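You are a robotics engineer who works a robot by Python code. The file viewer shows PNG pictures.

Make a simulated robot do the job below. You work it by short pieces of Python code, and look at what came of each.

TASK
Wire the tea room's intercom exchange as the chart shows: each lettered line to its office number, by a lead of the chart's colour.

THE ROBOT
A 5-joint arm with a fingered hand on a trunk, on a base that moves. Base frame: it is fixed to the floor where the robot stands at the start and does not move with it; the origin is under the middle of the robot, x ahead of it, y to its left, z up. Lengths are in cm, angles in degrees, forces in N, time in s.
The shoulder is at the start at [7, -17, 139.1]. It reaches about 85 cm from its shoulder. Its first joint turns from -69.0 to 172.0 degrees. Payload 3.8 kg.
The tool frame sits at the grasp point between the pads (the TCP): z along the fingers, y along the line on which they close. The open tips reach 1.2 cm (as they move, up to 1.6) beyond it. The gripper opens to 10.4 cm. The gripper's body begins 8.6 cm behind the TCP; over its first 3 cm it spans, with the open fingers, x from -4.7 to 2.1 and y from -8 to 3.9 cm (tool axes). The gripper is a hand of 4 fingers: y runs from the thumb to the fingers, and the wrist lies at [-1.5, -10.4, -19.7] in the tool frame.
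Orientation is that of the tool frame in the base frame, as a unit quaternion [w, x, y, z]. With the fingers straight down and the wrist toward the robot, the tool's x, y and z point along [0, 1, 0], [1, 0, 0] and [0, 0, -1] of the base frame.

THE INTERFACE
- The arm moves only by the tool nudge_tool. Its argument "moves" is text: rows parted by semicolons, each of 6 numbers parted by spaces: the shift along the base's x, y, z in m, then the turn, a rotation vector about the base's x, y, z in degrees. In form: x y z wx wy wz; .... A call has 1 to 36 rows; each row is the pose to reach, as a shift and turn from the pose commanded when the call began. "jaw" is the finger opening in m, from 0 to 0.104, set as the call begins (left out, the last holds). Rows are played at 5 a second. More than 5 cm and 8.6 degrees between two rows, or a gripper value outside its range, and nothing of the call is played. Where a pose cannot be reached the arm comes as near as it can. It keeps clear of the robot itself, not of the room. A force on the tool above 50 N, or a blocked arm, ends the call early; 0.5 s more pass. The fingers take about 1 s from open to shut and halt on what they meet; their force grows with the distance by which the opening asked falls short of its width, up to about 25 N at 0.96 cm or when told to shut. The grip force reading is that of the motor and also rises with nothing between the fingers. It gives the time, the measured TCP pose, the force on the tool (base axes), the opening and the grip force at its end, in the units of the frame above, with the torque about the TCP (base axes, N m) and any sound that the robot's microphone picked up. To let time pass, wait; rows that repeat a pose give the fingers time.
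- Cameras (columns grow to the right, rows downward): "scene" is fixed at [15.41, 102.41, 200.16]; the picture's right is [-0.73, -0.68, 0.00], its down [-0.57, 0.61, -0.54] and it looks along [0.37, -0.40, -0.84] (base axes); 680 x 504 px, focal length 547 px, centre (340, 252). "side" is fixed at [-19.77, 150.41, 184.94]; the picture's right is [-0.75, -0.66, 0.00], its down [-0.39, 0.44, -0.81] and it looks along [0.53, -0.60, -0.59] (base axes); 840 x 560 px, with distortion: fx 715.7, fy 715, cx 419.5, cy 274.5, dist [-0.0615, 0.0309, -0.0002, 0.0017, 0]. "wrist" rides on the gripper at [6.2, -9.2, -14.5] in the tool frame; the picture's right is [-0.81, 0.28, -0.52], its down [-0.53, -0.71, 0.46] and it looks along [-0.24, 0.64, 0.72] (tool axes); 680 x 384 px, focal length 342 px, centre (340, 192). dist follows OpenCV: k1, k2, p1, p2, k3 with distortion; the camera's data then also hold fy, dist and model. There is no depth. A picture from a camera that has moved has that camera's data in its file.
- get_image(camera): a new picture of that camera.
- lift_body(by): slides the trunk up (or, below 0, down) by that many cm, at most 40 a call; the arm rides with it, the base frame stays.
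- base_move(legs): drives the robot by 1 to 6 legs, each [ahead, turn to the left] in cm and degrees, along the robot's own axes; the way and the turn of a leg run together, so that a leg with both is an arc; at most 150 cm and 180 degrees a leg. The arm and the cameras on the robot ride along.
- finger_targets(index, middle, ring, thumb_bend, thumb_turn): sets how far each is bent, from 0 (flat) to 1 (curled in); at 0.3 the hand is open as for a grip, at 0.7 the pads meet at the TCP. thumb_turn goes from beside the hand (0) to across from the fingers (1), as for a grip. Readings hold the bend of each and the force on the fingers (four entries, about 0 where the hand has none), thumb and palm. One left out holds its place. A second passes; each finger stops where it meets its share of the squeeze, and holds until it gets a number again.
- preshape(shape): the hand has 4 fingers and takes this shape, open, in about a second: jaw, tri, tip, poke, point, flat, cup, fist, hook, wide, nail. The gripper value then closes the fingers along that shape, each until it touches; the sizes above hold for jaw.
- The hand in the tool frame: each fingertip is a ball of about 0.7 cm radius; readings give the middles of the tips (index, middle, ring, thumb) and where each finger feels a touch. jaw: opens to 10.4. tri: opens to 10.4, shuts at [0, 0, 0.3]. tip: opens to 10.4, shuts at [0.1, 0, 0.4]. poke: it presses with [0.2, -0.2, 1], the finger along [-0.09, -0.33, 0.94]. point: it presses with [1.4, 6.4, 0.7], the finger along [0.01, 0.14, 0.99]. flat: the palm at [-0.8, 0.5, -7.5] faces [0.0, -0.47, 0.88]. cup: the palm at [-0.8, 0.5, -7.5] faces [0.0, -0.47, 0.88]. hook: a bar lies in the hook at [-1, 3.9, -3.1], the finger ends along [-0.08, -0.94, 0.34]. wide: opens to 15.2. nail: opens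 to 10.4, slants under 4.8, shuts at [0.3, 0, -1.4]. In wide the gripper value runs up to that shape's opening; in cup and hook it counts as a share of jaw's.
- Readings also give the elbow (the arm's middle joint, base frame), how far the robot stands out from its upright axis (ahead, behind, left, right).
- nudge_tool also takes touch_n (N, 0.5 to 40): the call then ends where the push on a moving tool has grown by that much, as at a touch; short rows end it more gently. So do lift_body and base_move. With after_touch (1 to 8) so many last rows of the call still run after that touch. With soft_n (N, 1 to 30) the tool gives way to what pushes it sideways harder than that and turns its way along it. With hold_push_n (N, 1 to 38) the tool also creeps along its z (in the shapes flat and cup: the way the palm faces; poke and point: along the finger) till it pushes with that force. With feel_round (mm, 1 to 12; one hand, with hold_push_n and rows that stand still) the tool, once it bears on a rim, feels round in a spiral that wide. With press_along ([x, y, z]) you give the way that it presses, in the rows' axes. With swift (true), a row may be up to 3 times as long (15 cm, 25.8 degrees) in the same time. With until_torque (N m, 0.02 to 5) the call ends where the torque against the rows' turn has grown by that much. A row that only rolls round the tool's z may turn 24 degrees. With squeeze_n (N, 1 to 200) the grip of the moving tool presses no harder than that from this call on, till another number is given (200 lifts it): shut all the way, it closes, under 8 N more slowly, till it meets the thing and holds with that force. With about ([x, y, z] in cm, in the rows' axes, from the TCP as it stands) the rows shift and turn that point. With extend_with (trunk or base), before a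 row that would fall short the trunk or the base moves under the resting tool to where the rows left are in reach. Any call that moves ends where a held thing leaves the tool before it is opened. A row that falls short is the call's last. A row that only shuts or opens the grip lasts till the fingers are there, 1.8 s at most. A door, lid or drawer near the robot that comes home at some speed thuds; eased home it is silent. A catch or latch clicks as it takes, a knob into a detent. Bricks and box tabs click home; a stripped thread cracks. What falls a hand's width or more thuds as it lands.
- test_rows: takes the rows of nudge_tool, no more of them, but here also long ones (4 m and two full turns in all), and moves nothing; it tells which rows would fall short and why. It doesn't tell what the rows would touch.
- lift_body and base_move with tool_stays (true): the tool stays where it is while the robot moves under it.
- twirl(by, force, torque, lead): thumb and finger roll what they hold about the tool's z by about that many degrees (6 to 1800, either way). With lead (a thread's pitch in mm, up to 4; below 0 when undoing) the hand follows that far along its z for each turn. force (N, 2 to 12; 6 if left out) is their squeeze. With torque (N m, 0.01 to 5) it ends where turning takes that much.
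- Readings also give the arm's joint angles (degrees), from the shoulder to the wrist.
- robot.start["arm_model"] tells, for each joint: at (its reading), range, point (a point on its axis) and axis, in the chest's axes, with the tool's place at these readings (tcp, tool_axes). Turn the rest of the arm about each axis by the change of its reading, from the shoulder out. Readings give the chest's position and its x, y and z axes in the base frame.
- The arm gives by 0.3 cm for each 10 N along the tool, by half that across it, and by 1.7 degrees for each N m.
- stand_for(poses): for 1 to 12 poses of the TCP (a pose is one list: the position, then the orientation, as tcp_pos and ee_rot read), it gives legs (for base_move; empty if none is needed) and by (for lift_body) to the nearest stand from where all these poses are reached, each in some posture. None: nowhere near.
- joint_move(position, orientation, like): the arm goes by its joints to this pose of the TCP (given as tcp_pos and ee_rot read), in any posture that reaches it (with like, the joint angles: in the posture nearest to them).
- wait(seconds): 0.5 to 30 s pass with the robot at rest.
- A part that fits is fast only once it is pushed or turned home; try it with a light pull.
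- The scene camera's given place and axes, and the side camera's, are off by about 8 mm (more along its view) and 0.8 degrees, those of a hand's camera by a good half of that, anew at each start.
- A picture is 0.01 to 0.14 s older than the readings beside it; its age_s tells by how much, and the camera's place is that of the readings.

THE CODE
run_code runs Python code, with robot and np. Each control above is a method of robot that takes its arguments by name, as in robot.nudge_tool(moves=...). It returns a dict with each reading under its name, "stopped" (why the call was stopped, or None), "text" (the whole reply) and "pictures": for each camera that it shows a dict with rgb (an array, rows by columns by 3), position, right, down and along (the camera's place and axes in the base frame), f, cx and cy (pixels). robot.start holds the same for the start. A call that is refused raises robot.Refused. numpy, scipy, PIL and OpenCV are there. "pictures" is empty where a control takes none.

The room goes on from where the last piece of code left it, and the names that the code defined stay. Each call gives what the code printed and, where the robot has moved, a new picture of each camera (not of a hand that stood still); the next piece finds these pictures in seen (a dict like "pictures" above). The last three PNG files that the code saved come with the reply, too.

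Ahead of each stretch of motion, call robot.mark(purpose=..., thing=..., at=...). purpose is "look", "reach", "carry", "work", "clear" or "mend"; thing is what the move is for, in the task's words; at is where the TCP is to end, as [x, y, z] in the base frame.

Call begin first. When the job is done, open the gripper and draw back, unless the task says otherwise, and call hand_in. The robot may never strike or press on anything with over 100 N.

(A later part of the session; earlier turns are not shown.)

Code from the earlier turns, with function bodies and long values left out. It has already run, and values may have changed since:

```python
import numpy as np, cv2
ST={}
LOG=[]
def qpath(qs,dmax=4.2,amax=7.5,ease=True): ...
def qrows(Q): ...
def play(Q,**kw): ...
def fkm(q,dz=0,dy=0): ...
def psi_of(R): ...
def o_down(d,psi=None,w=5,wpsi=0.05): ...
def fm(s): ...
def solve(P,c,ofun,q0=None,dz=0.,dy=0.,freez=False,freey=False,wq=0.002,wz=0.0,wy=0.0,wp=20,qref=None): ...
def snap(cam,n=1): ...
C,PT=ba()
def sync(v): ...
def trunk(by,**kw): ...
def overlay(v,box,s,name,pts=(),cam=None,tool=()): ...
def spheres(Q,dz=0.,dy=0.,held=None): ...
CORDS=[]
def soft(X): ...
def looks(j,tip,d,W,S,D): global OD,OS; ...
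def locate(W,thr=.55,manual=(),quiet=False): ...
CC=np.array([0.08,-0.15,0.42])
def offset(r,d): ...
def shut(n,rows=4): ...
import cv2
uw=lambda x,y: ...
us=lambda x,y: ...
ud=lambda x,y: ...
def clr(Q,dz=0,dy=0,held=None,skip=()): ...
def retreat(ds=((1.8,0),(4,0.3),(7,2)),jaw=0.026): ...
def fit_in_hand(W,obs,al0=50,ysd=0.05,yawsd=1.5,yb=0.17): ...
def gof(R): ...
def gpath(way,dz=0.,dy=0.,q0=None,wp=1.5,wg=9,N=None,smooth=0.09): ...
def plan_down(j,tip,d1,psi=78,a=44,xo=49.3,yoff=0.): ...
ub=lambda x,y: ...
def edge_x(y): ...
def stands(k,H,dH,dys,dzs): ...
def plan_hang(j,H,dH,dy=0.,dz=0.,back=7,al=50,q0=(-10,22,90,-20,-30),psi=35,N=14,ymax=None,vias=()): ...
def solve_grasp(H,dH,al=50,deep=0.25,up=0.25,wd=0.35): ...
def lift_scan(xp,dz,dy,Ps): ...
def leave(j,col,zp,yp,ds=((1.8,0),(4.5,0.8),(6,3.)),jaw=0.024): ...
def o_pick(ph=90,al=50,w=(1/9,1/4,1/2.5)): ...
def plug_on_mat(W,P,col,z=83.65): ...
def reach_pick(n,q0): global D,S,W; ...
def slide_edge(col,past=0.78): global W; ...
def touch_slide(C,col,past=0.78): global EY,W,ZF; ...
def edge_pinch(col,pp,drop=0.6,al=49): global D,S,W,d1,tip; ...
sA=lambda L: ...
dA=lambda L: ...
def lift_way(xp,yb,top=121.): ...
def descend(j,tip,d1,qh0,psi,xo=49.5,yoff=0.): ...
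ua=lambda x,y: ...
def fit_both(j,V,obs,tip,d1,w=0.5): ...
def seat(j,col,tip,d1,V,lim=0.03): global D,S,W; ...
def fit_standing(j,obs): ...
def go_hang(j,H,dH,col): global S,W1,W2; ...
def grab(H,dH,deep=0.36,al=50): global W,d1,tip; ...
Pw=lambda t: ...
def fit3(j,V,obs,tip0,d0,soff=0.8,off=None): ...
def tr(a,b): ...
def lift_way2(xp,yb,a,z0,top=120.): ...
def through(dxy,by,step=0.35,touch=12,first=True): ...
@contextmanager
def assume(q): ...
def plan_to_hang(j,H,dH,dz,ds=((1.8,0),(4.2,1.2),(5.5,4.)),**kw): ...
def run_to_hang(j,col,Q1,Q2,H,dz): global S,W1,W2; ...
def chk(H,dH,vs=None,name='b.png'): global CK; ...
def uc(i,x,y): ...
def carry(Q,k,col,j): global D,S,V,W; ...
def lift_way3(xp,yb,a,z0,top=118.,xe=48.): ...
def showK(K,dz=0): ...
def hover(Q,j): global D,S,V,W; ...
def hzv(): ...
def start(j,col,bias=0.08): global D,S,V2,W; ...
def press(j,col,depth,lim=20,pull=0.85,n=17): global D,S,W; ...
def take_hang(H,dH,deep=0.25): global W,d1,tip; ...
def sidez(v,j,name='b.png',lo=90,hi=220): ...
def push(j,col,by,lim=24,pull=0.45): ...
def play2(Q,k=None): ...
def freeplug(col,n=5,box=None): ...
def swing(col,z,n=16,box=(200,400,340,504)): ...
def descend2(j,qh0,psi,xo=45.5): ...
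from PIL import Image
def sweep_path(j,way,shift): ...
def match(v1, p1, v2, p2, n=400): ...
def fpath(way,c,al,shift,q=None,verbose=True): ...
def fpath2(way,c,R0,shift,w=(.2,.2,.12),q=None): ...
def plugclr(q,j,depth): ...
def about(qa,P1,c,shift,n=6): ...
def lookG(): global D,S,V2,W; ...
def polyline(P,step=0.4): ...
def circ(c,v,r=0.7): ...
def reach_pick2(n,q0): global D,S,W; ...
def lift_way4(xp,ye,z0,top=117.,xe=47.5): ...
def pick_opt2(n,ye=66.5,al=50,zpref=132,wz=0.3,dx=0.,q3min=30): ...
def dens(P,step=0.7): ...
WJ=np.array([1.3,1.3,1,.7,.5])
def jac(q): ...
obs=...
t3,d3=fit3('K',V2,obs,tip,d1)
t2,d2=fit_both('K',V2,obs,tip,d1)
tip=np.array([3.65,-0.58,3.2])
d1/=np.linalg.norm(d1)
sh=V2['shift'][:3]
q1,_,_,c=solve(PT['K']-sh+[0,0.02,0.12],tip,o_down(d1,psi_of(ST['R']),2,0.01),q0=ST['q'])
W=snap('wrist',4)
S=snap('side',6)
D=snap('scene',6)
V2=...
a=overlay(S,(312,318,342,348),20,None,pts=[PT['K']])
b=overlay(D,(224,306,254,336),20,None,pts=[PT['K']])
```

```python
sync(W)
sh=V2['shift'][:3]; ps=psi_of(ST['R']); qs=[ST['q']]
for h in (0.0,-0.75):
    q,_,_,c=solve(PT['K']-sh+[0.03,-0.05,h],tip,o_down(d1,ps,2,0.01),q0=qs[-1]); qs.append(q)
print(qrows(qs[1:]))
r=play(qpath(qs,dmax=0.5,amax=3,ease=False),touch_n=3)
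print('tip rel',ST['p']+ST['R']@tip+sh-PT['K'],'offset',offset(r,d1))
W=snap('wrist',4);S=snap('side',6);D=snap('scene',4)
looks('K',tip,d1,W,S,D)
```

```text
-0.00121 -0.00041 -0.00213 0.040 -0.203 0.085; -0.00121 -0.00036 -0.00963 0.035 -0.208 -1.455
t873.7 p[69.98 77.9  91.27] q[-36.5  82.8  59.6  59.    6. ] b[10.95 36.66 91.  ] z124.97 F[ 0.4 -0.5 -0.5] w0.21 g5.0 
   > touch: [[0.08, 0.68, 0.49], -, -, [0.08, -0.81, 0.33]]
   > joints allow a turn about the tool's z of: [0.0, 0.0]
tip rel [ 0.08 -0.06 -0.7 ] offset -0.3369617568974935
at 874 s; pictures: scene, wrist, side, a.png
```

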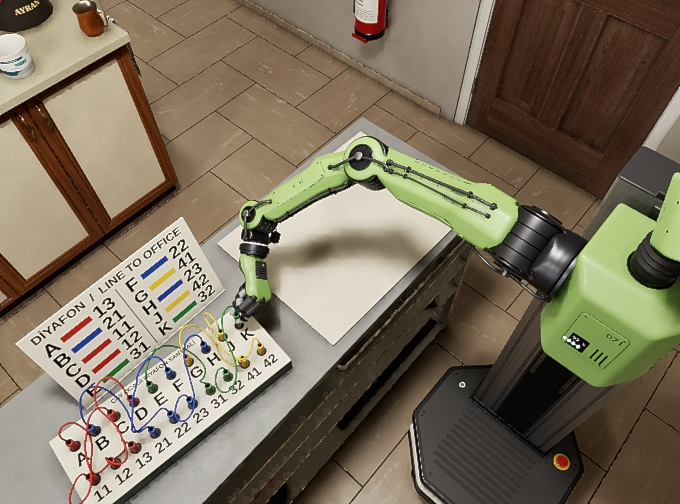

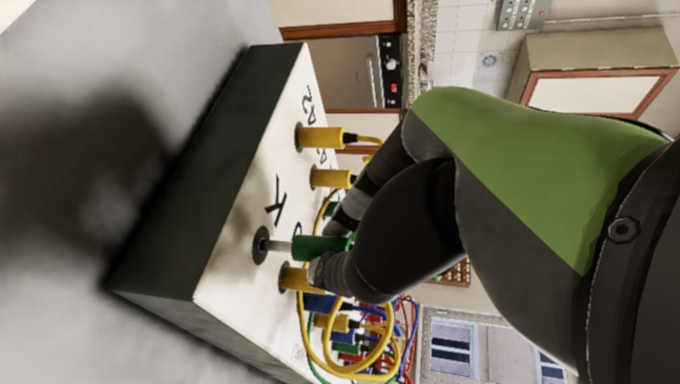

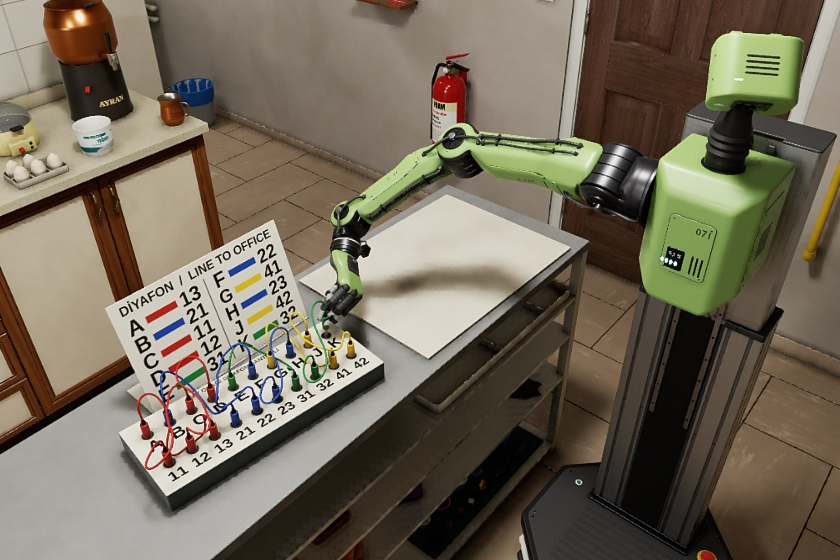

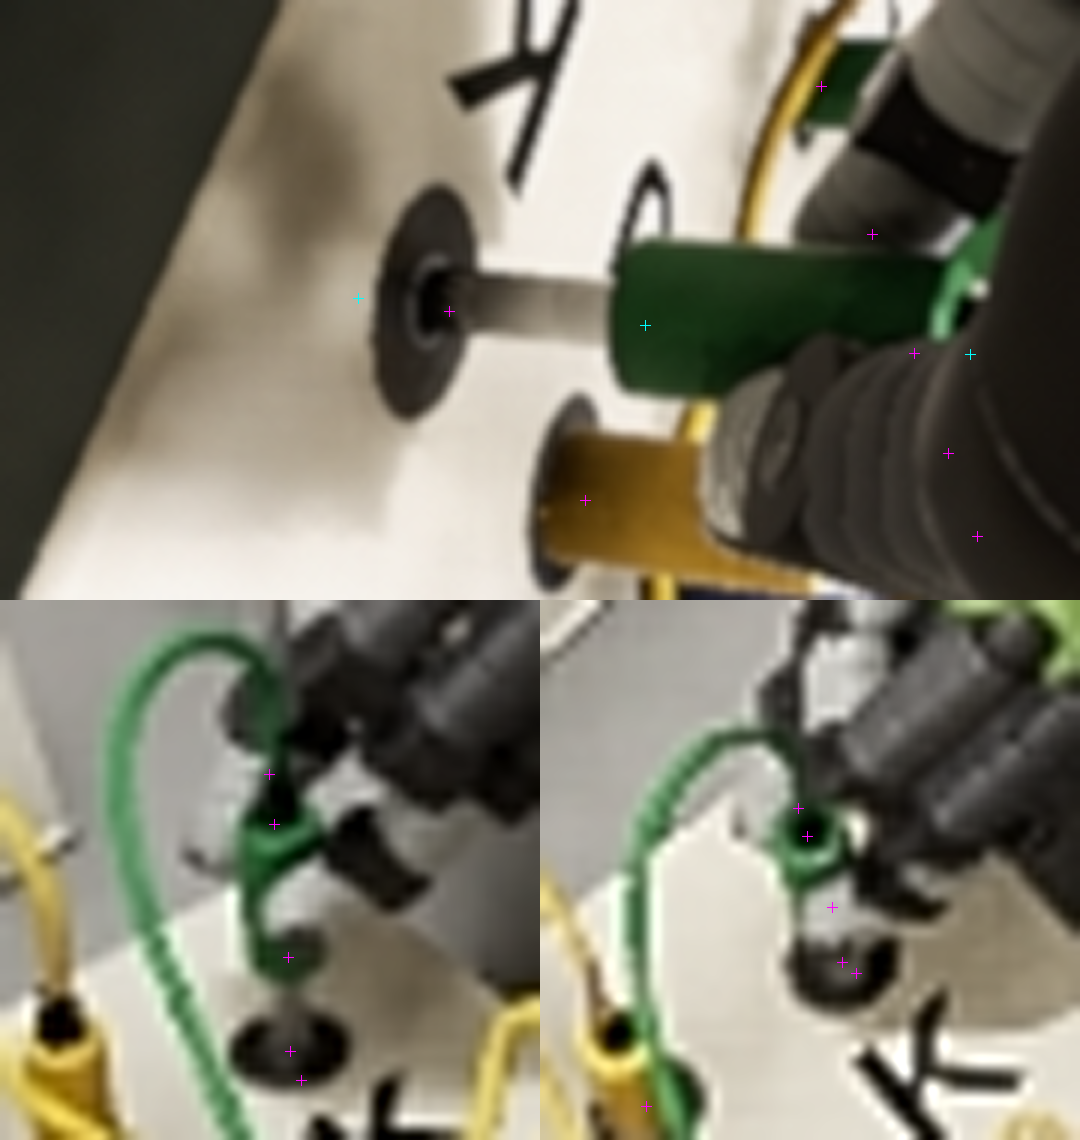

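```python
V2=locate(W,manual=[('K',uw(428,301))])
T,dd=fit_standing('K',[(V2,None,uw(485,302),0.5),(V2,None,uw(595,312),0.4),(V2,2.85,uw(638,317),0.8),(V2,5.85,uw(957,335),1.5),(S,5.85,us(281,823),0.5),(S,2.85,us(288,955),1.0),(D,5.85,ud(809,836),0.6)])
lean=np.degrees(np.arccos(-dd[2])); print(lean,dd)
tp=ST['tips']; mid=V2['tp']+V2['tR']@((tp[0]+tp[3])/2)
w=mid-T; print('pinch s',-(w@dd),'perp',w-(w@dd)*dd,'hz',hzv(), 'tips',tp[[0,3]])
print('plug in tool',V2['tR'].T@(T-V2['tp']),V2['tR'].T@dd)
print([ (round(l['time'],1),l.get('touch')) for l in LOG[-5:]])
```

```text
shift [ 0.01  0.18  0.13  0.02 -0.    0.  ] res [0.2 0.1]
depth 0.77 lean deg [-0.75 -2.24] [ 0.5 -0.3 -0.3 -0.6  0.4  0.2 -0.6 -0.2 -0.2  0.2  0.1 -0.2  0.   0.1]
2.361305697653353 [ 0.01  0.04 -1.  ]
pinch s 4.563946125220379 perp [0.09 0.52 0.02] hz [0.16 0.99 0.  ] tips [[ 0.03  1.01  0.65]
 [-0.01 -1.29  0.42]]
plug in tool [ 3.7  -0.54  3.25] [ 0.73 -0.08  0.68]
[(864.2, [[0.02, 0.55, 0.54], None, None, [0.08, -0.88, 0.31]]), (869.7, [[0.08, 0.58, 0.46], None, None, [0.0, -0.92, 0.31]]), (871.5, [[0.1, 0.58, 0.52], None, None, [-0.04, -0.93, 0.33]]), (872.3, [[0.15, 0.59, 0.45], None, None, [0.08, -0.93, 0.3]]), (873.7, [[0.08, 0.68, 0.49], None, None, [0.08, -0.81, 0.33]])]
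at 874 s; pictures: none, as the robot has not moved
```

```python
r=trunk(-0.85,touch_n=5); print('offset',offset(r,d1))
W=snap('wrist',4);S=snap('side',6);D=snap('scene',4)
looks('K',tip,d1,W,S,D)
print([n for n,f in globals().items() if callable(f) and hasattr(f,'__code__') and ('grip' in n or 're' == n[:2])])
```

```text
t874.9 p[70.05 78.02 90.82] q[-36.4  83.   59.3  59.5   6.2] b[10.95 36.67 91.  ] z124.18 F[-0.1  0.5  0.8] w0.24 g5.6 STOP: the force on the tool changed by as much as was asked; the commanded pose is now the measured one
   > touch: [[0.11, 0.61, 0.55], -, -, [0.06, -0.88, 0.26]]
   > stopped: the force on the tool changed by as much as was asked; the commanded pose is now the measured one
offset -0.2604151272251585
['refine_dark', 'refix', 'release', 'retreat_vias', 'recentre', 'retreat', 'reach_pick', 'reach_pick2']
at 875 s; pictures: scene, wrist, side, a.png
```

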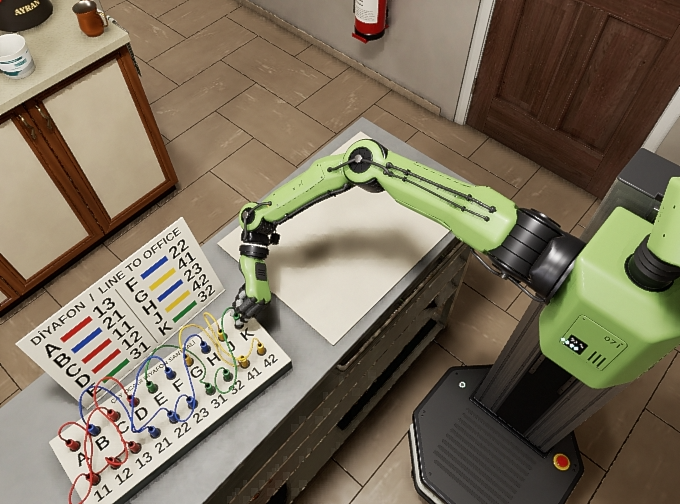

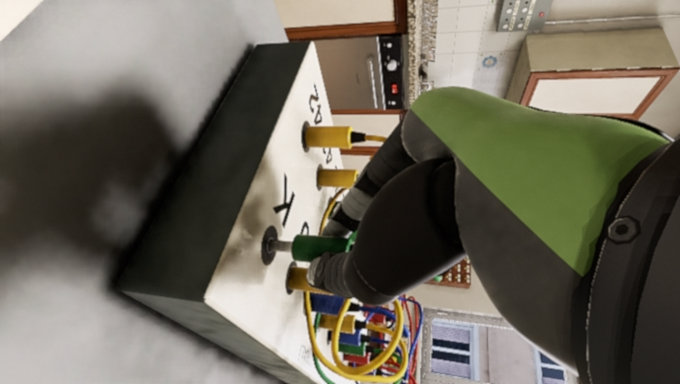

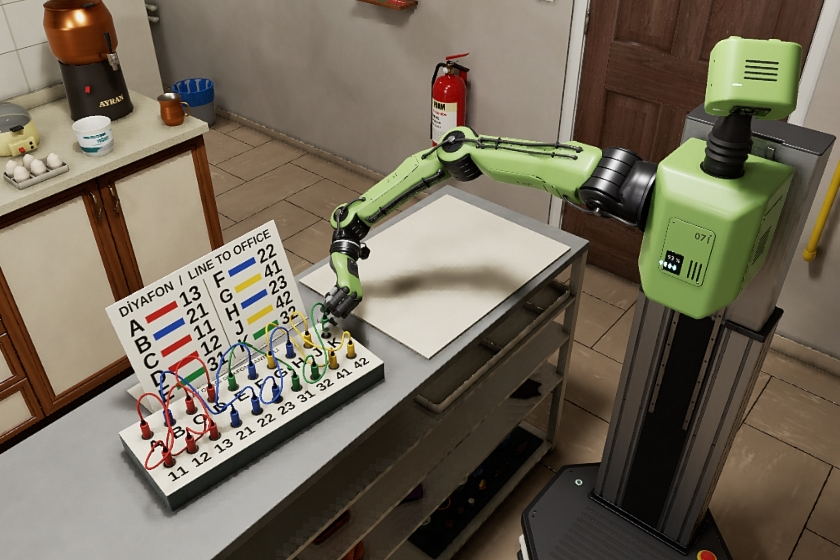

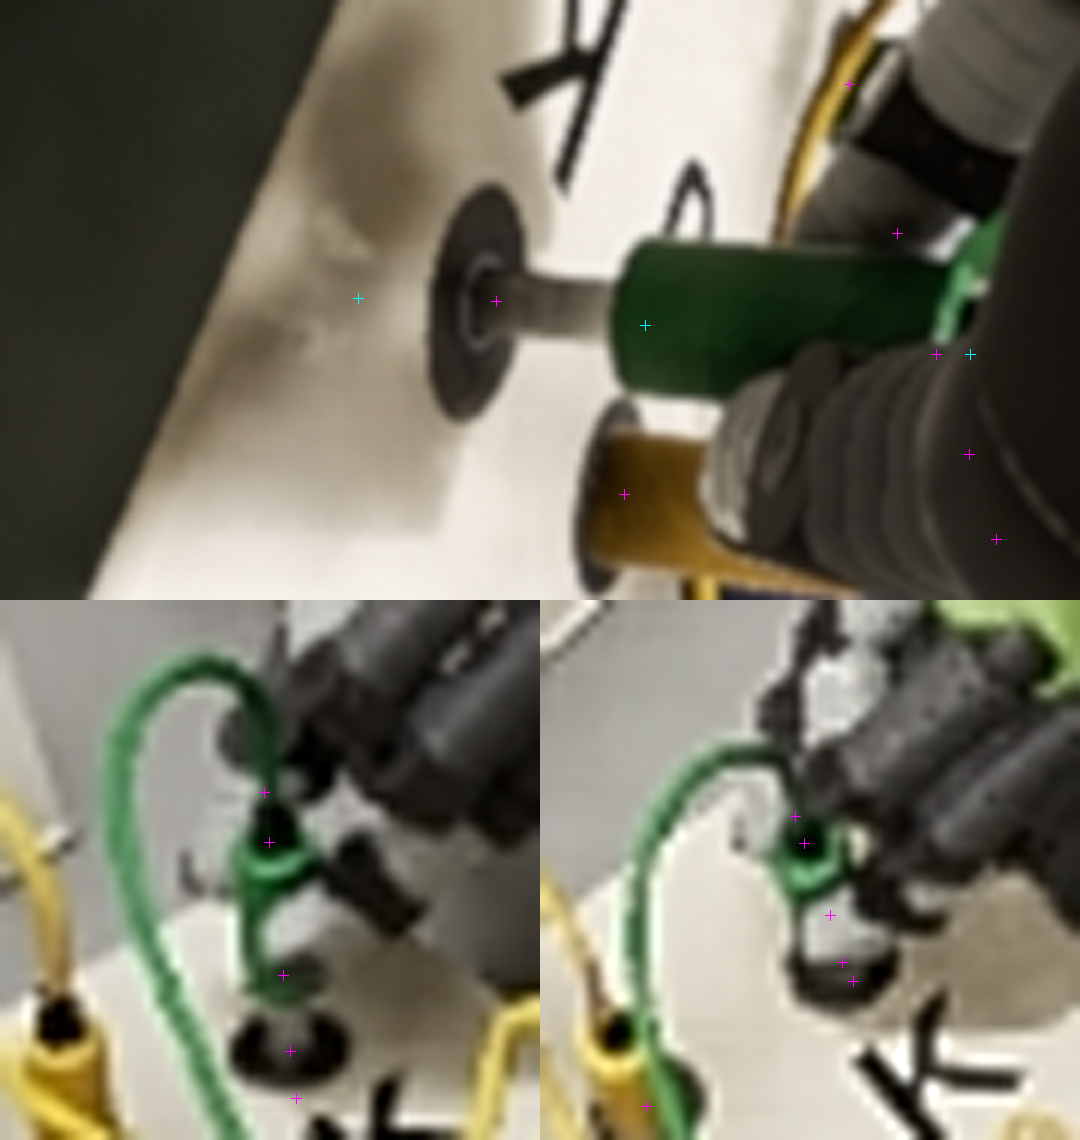

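```python
V2=locate(W,manual=[('K',uw(483,303))])
T,dd=fit_standing('K',[(V2,None,uw(540,305),0.5),(V2,None,uw(598,312),0.4),(V2,2.85,uw(640,317),0.8),(V2,5.85,uw(960,338),1.5),(S,5.85,us(276,851),0.5),(S,2.85,us(286,980),1.0),(D,5.85,ud(809,852),0.6)])
lean=np.degrees(np.arccos(-dd[2])); print(lean,dd)
tp=ST['tips']; mid=V2['tp']+V2['tR']@((tp[0]+tp[3])/2)
w=mid-T; print('pinch s',-(w@dd),'perp',w-(w@dd)*dd)
if lean<2.6:
    r=shut(17,3); print('offset',offset(r,d1),ST['tips'][[0,3]])
    W=snap('wrist',3);S=snap('side',4);D=snap('scene',3); looks('K',tip,d1,W,S,D)
```

```text
K 0.57 [ 0.11 -0.25]; 
shift [-0.05  0.08  0.08  0.01  0.    0.  ] res [ 0.  -0.2  0.1  0.2]
depth 1.30 lean deg [-0.61 -0.97] [ 0.5 -0.4 -0.2 -0.6  0.2  0.2 -0.4 -0.4 -0.1  0.2 -0.1 -0.   0.3  0.1]
1.144807723397641 [ 0.01  0.02 -1.  ]
pinch s 4.649429901597732 perp [0.18 0.3  0.01]
t875.7 p[70.06 78.03 90.8 ] q[-36.4  83.   59.4  59.4   6.2] b[10.95 36.67 91.  ] z124.18 F[-0.4  0.6 -0.1] w0.28 g17.2 
   > mean force: [0.21, 0.78, 0.05]
   > touch: [[0.17, 0.66, 0.46], -, -, [0.05, -0.78, 0.34]]
   > joints allow a turn about the tool's z of: [0.0, -20.0]
offset -0.046975901765870416 [[ 0.2   1.01  0.53]
 [-0.04 -1.34  0.27]]
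at 876 s; pictures: scene, wrist, side, a.png
```

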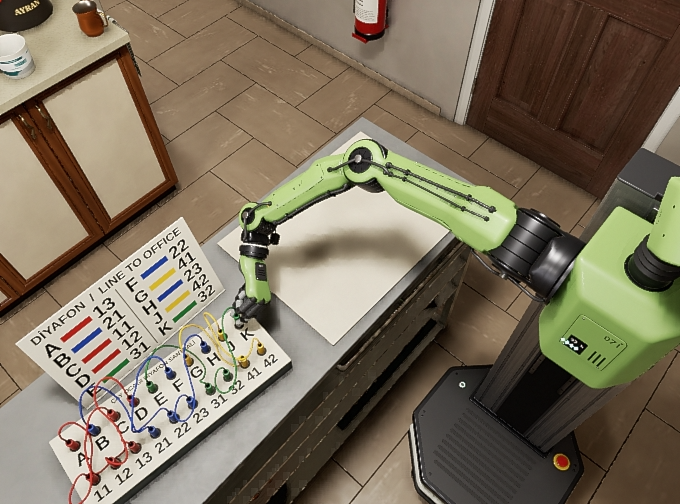

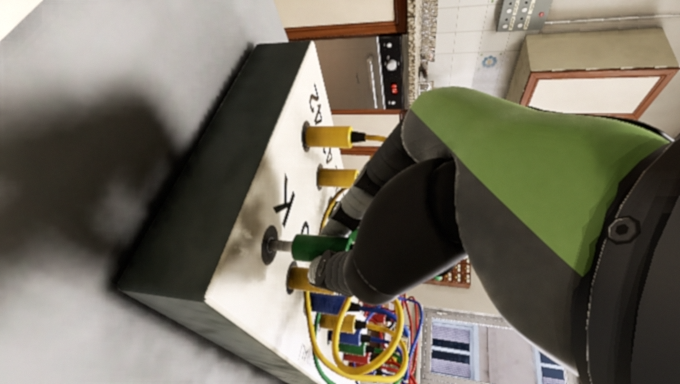

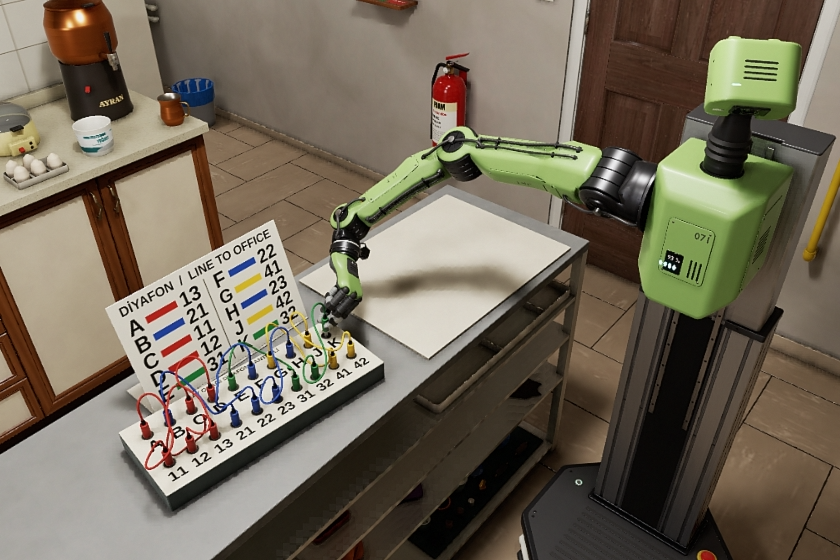

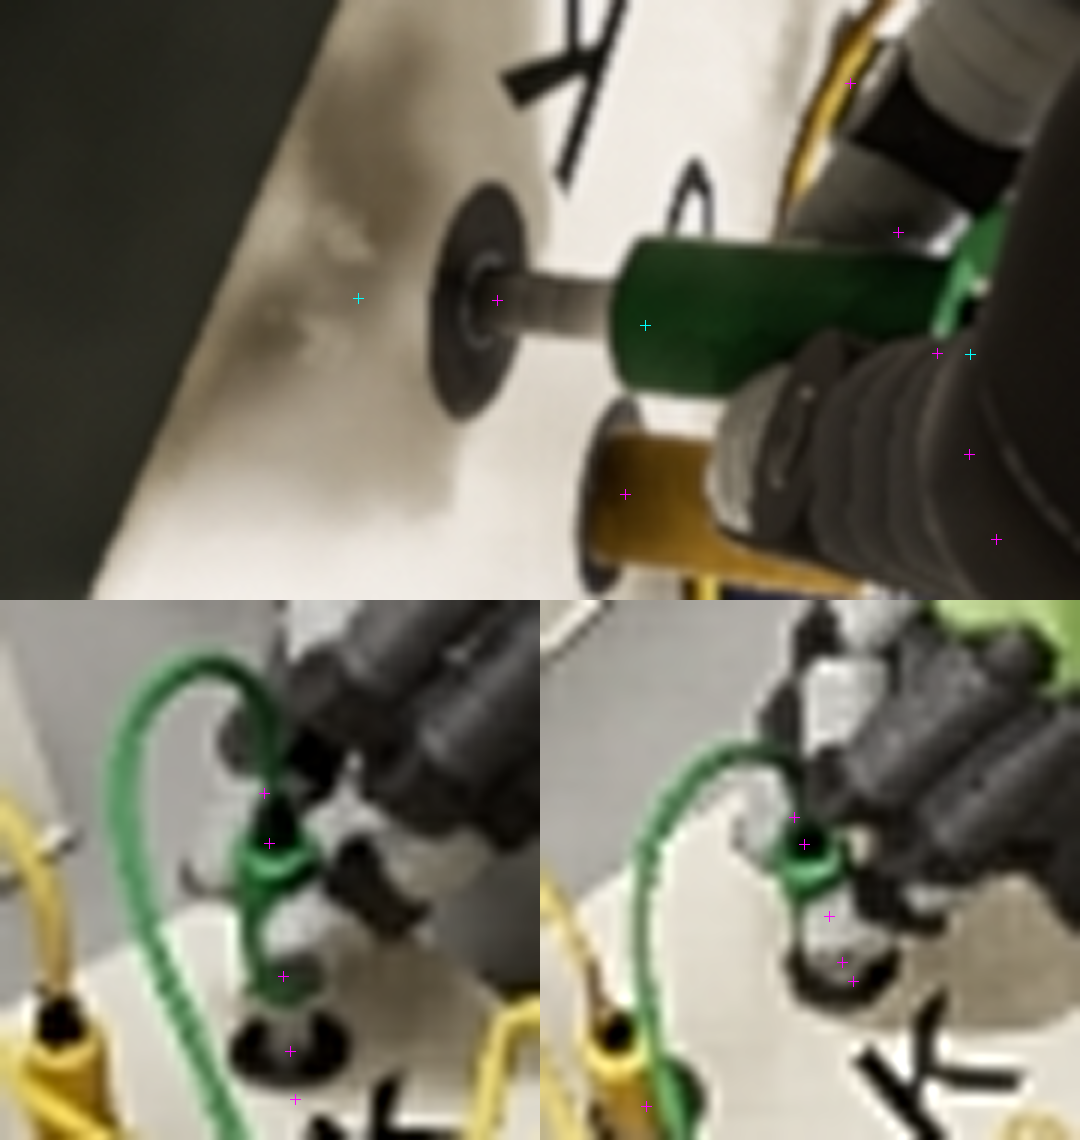

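```python
ok=push('K','green',2.4,lim=17,pull=0.35)
W=snap('wrist',3);S=snap('side',4);D=snap('scene',3); looks('K',tip,d1,W,S,D); print(ok)
```

```text
t877.7 p[69.92 77.99 88.82] q[-36.2  83.2  59.2  59.4   6.2] b[10.95 36.66 91.  ] z122.11 F[ 1.9  0.4 12.2] w0.20 g16.7 
   > touch: [[0.1, 0.61, 0.54], -, -, [-0.05, -0.79, 0.32]]
   > heard: snap
t878.8 p[70.09 78.04 89.15] q[-36.4  83.   59.5  59.2   6.2] b[10.95 36.67 91.  ] z122.70 F[ 0.5  2.1 -2.4] w0.19 g16.9 
   > touch: [[0.13, 0.73, 0.52], -, -, [0.26, -0.76, 0.28]]
pull 2.4 N
True
at 879 s; pictures: scene, wrist, side, a.png
```

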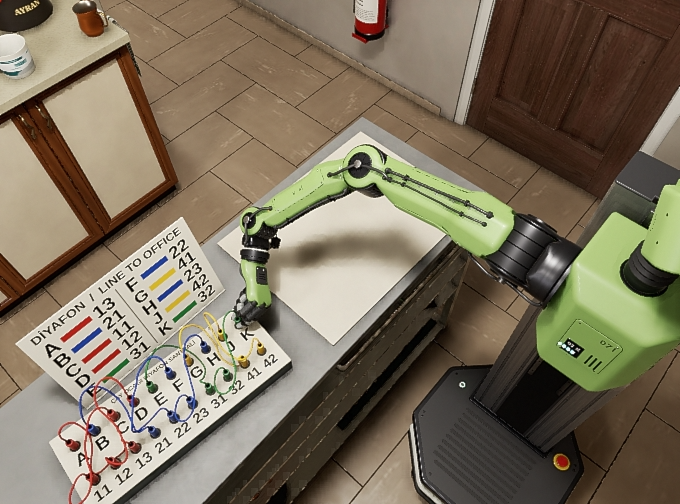

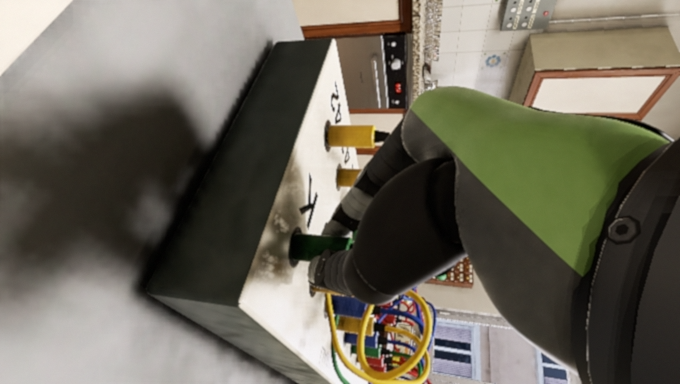

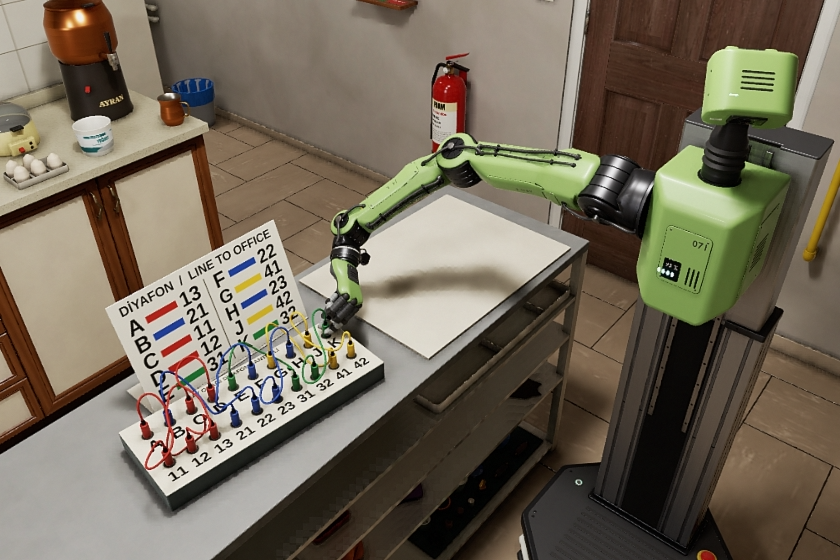

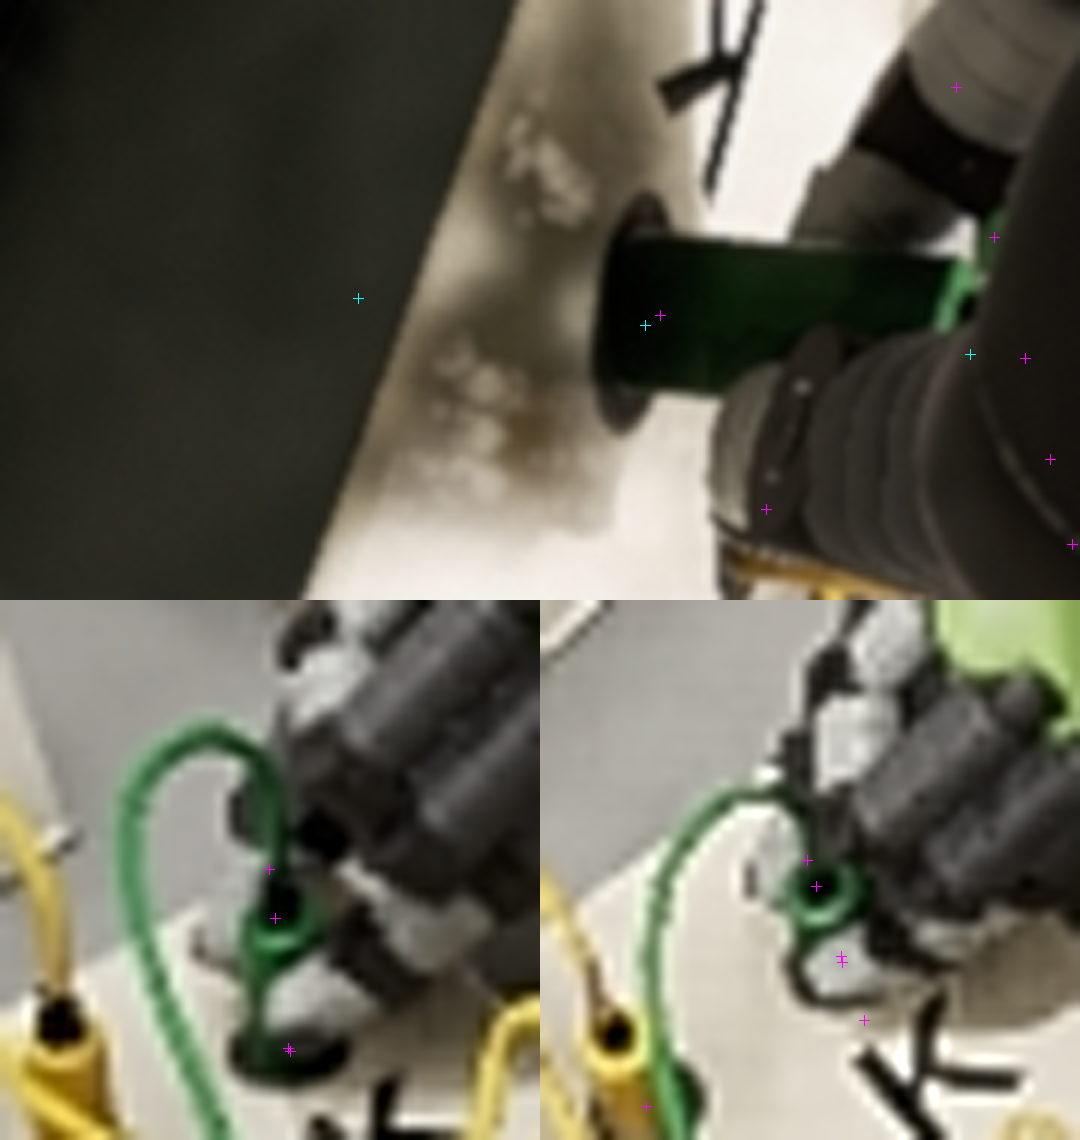

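```python
qs=retreat(((1.8,0.3),(4.0,1.2),(7.0,2.0)))
Q1=qpath(qs,dmax=2.4); print(clr(Q1[1:]))
qa=qs[-1]
print([ (np.round(q).tolist(),np.round(fkm(q)[0],1).tolist()) for q in qs])
qm_,_,_,c1=solve([66,68,100.5],CC,lambda R: np.zeros(1),q0=qa,qref=qa,wq=0.05*WJ)
qe_,_,_,c2=solve([59,58,104],CC,lambda R: np.zeros(1),q0=qm_,qref=qm_,wq=0.05*WJ)
print(np.round(qm_),c1,np.round(qe_),c2,np.round(fkm(qe_)[1][:,2],2))
with assume(qa): Q2=qpath([qa,qm_,qe_],dmax=3.0)
print(len(Q1),len(Q2),clr(Q2))
print(robot.test_rows(moves=qrows(list(Q1)+list(Q2)))['text'][:400])
X,rr,_,_=spheres(np.array([qe_]),0,0,None); print(np.round(X[0],0)[[0,1,17,18,-1]])
```

```text
{'K': (0.9, 0, 1)}
[([-36.0, 83.0, 60.0, 59.0, 6.0], [70.1, 78.0, 89.1]), ([-38.0, 85.0, 56.0, 68.0, 5.0], [69.9, 76.7, 90.6]), ([-39.0, 87.0, 51.0, 79.0, 3.0], [69.7, 75.0, 93.0]), ([-41.0, 90.0, 46.0, 91.0, 1.0], [69.4, 72.7, 95.7])]
[-41.  94.  43. 107.  52.] 1.0251628706676996 [-54.  90.  54. 107. 158.] 3813.0362348676763 [-0.93 -0.36  0.08]
5 24 {}
every row is in reach
fingertips at the last pose, as now bent (base frame): [[57.8, 61.3, 100.1], [64.3, 62.1, 99.5], [65.2, 61.3, 98.1], [58.8, 59.6, 101.3]]
[[ 58.  62.  99.]
 [ 59.  59. 101.]
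 [ 81.  59. 103.]
 [ 76.  62. 110.]
 [ 52.  46. 121.]]
at 879 s; pictures: scene, wrist, side
```

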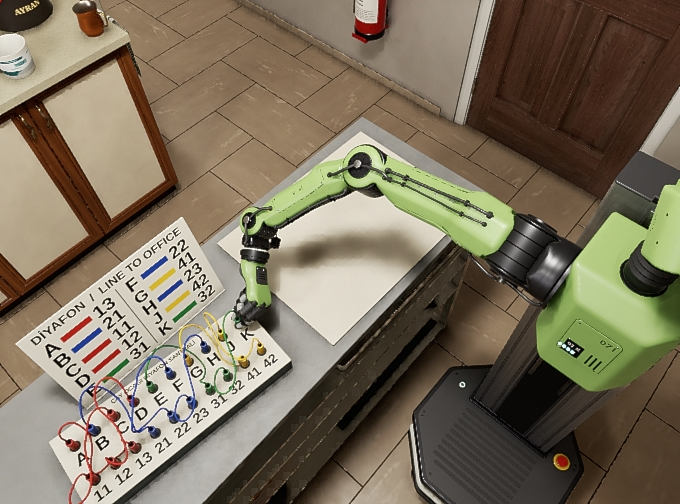

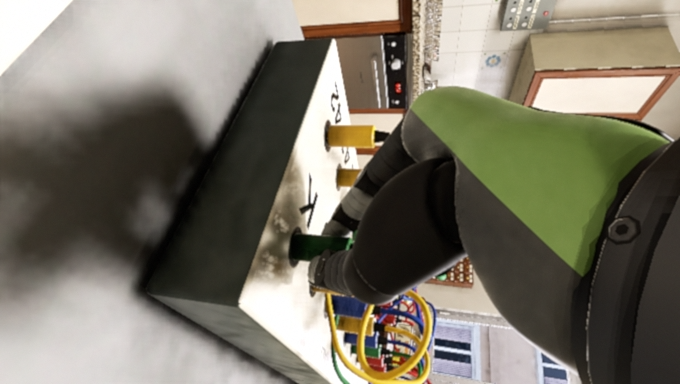

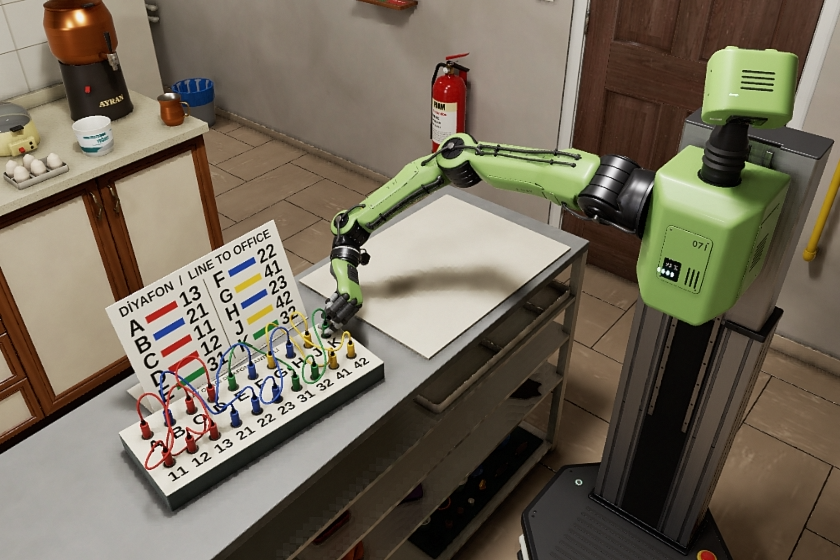

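```python
import itertools
qs=retreat(((1.8,0.3),(4.0,1.2)))
qa=qs[-1]; best=[]
for d0,d1_,d2_,d3_ in itertools.product((-22,-18,-14,-10,-6),(4,8,12,16,20),(-15,-10,-5,0,5,10),(-20,-10,0)):
    q=qa+[d0,d1_,d2_,d3_,0]; p,R=fkm(q)
    dist=min(np.linalg.norm(p-(PT[n]+[0,0,4])) for n in ('K','42','J'))
    if dist>20 and p[2]>99 and p[1]<68: best.append((np.linalg.norm((q-qa)*WJ),q,p,dist))
best.sort(key=lambda b:b[0])
for b in best[:6]: print(round(b[0],1),np.round(b[1]),np.round(b[2],1),round(b[3],1),clr([b[1]]))
qe_=best[0][1]
Qall=qpath(list(qs)+[qa+0.5*(qe_-qa),qe_],dmax=2.6)
print(len(Qall),clr(Qall[1:]))
for q in Qall: print(np.round(q),np.round(fkm(q)[0],1))
print(robot.test_rows(moves=qrows(Qall))['text'][:200])
```

```text
Traceback (most recent call last):
  File "code474", line 10, in <module>
    qe_=best[0][1]
        ~~~~^^^
IndexError: list index out of range
at 879 s; pictures: none, as the robot has not moved
```

```python
p0=fkm(qa)[0]; print(np.round(qa),np.round(p0,1))
for i in range(5):
    e=np.zeros(5); e[i]=10; print(i,np.round(fkm(qa+e)[0]-p0,1))
best=[]
for d0,d1_,d2_,d3_ in itertools.product((-20,-15,-10,-5,0),(0,5,10,15,20,25,30),(-30,-25,-20,-15,-10,-5,0,10),(-20,-10,0,10)):
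    q=qa+[d0,d1_,d2_,d3_,0]; p,R=fkm(q)
    dist=min(np.linalg.norm(p-(PT[n]+[0,0,4])) for n in ('K','42','J'))
    if dist>20 and p[2]>100 and p[1]<72 and p[0]<74: best.append((np.linalg.norm((q-qa)*WJ),q,p,dist))
best.sort(key=lambda b:b[0])
for b in best[:8]: print(round(b[0],1),np.round(b[1]),np.round(b[2],1),round(b[3],1),clr([b[1]]))
```

```text
[-39.  87.  51.  79.   3.] [69.7 75.  93. ]
0 [-0.1  4.7  5.7]
1 [-0.1  4.7  5.7]
2 [-7.   0.8 -0.3]
3 [-3.1 -1.7  1.6]
4 [-0.3 -0.5 -0.3]
at 879 s; pictures: none, as the robot has not moved
```

```python
cK=np.array([(70.1,78,91.3),(70,78.3,94),(69.5,80.3,95),(68,81.8,93),(65,83,92.5),(60,85.5,91),(60,88,92),(62.6,87.8,93),(62.6,87.8,91.3)])
CORDS.append(cK)
qe_=np.array([-46.,94,88,79,3])
Q1=qpath(qs,dmax=2.4)
with assume(qa):
    Q2=qpath([qa,np.array([-42.,90,56,82,3]),np.array([-44.5,92.5,72,82,3]),qe_],dmax=3.2)
for q in list(Q1)+list(Q2): print(np.round(q),np.round(fkm(q)[0],1))
print(clr(Q1[1:]),clr(Q2))
# clearance of fully opened fingers along the second stretch
op=np.array([[0.6,5.9,0.3],[-1.1,5.9,0.4],[-2.8,6,0],[0,-6,0.2],[0,7,-3],[-3,7,-3],[0,-6.5,-4]])
X=np.array([fkm(q)[0]+op@fkm(q)[1].T for q in Q2])
print('open fingers to cords',np.round(soft(X).min(1),1),'lowest',X[...,2].min().round(1))
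print(robot.test_rows(moves=qrows(list(Q1)+list(Q2)))['text'][:200])
```

```text
[-37.  84.  57.  66.   5.] [69.9 77.  90.2]
[-38.  86.  54.  72.   4.] [69.8 76.  91.5]
[-39.  87.  51.  79.   3.] [69.7 75.  93. ]
[-40.  88.  53.  80.   3.] [68.1 74.9 93.1]
[-42.  90.  57.  82.   3.] [65.  74.7 93.2]
[-43.  91.  62.  82.   3.] [61.8 74.7 93. ]
[-44.  92.  66.  82.   3.] [58.6 74.4 92.9]
[-44.  92.  71.  82.   3.] [55.5 73.9 93. ]
[-45.  93.  76.  82.   3.] [52.4 73.3 93.2]
[-45.  93.  80.  81.   3.] [49.3 72.6 93.4]
[-46.  94.  85.  80.   3.] [46.3 71.7 93.7]
[-46.  94.  88.  79.   3.] [44.8 71.3 93.9]
{'K': (1.0, 0, 1), 'soft': (1.4, 0, 1)} {'soft': (2.0, 0, 1)}
open fingers to cords [ 3.6  2.3  3.1  3.5  2.9  5.2  7.5 10.  11.4] lowest 90.9
every row is in reach
fingertips at the last pose, as now bent (base frame): [[43.6, 70.8, 94.2], [48.6, 69.1, 98.1], [49.0, 70.2, 99.5], [45.5, 71.8, 93.3]]
at 879 s; pictures: scene, wrist, side
```

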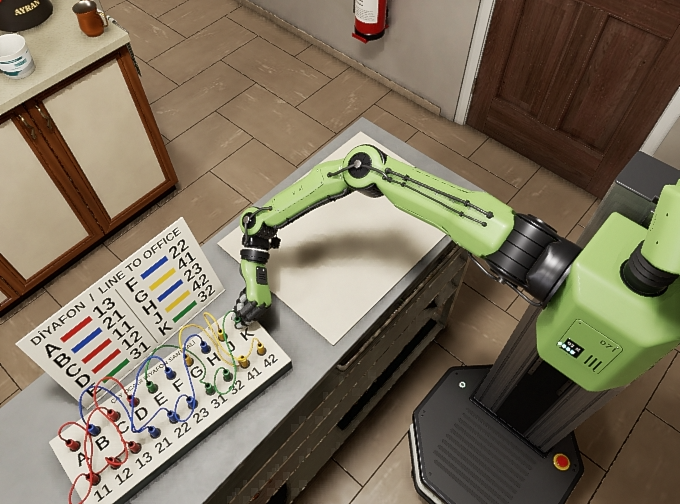

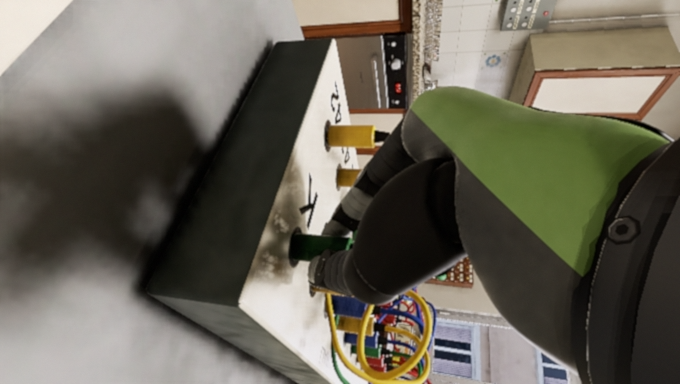

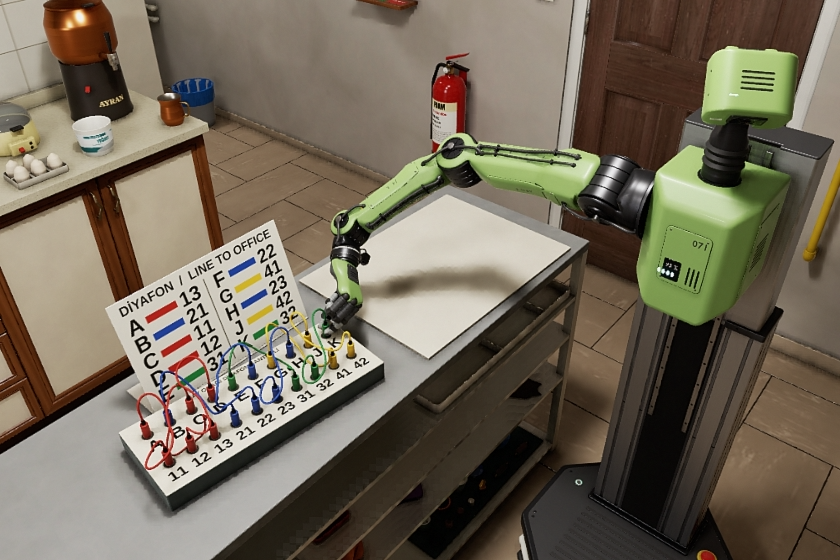

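```python
qe_=np.array([-45.,97,88,76,3])
with assume(qa):
    Q2=qpath([qa,np.array([-42.,90.5,55,84,3]),np.array([-44.,93.5,71,83,3]),qe_],dmax=3.2)
print(clr(Q2),np.round(fkm(qe_)[0],1))
assert robot.test_rows(moves=qrows(list(Q1)+list(Q2)))['text'].startswith('every row')
robot.mark(purpose='clear',thing='green plug in K; the wired exchange',at=[float(v) for v in np.round(fkm(qe_)[0],1)])
r=play([ST['q'].copy()]*2+list(Q1)+list(Q2[:3]),jaw=0.028); assert not r['stopped']
picK=snap('wrist',3)
r=play(Q2[3:],jaw=0.104)
S=snap('side',8);D=snap('scene',8)
Image.fromarray(overlay(S,(100,290,390,510),6,None)).save('a.png')
Image.fromarray(overlay(D,(40,290,300,504),6,None)).save('b.png')
Image.fromarray(cv2.resize(np.clip(picK['rgb'],0,255).astype('uint8'),None,fx=2.5,fy=2.5,interpolation=cv2.INTER_CUBIC)).save('c.png')
```

```text
{'soft': (2.2, 0, 1)} [45.2 73.2 94.3]
t882.1 p[62.19 74.7  93.74] q[-43.   91.9  60.4  83.5   2.9] b[10.95 36.66 91.  ] z122.74 F[0.1 0.4 0. ] w2.78 g0.1 
   > joints allow a turn about the tool's z of: [10.0, 0.0]
t883.8 p[45.07 73.03 94.57] q[-45.   96.8  87.7  76.6   3. ] b[10.95 36.66 91.  ] z122.74 F[-0.4 -1.5  0. ] w9.17 g0.1 
   > joints allow a turn about the tool's z of: [10.0, 0.0]
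at 885 s; pictures: scene, wrist, side, a.png, b.png, c.png
```

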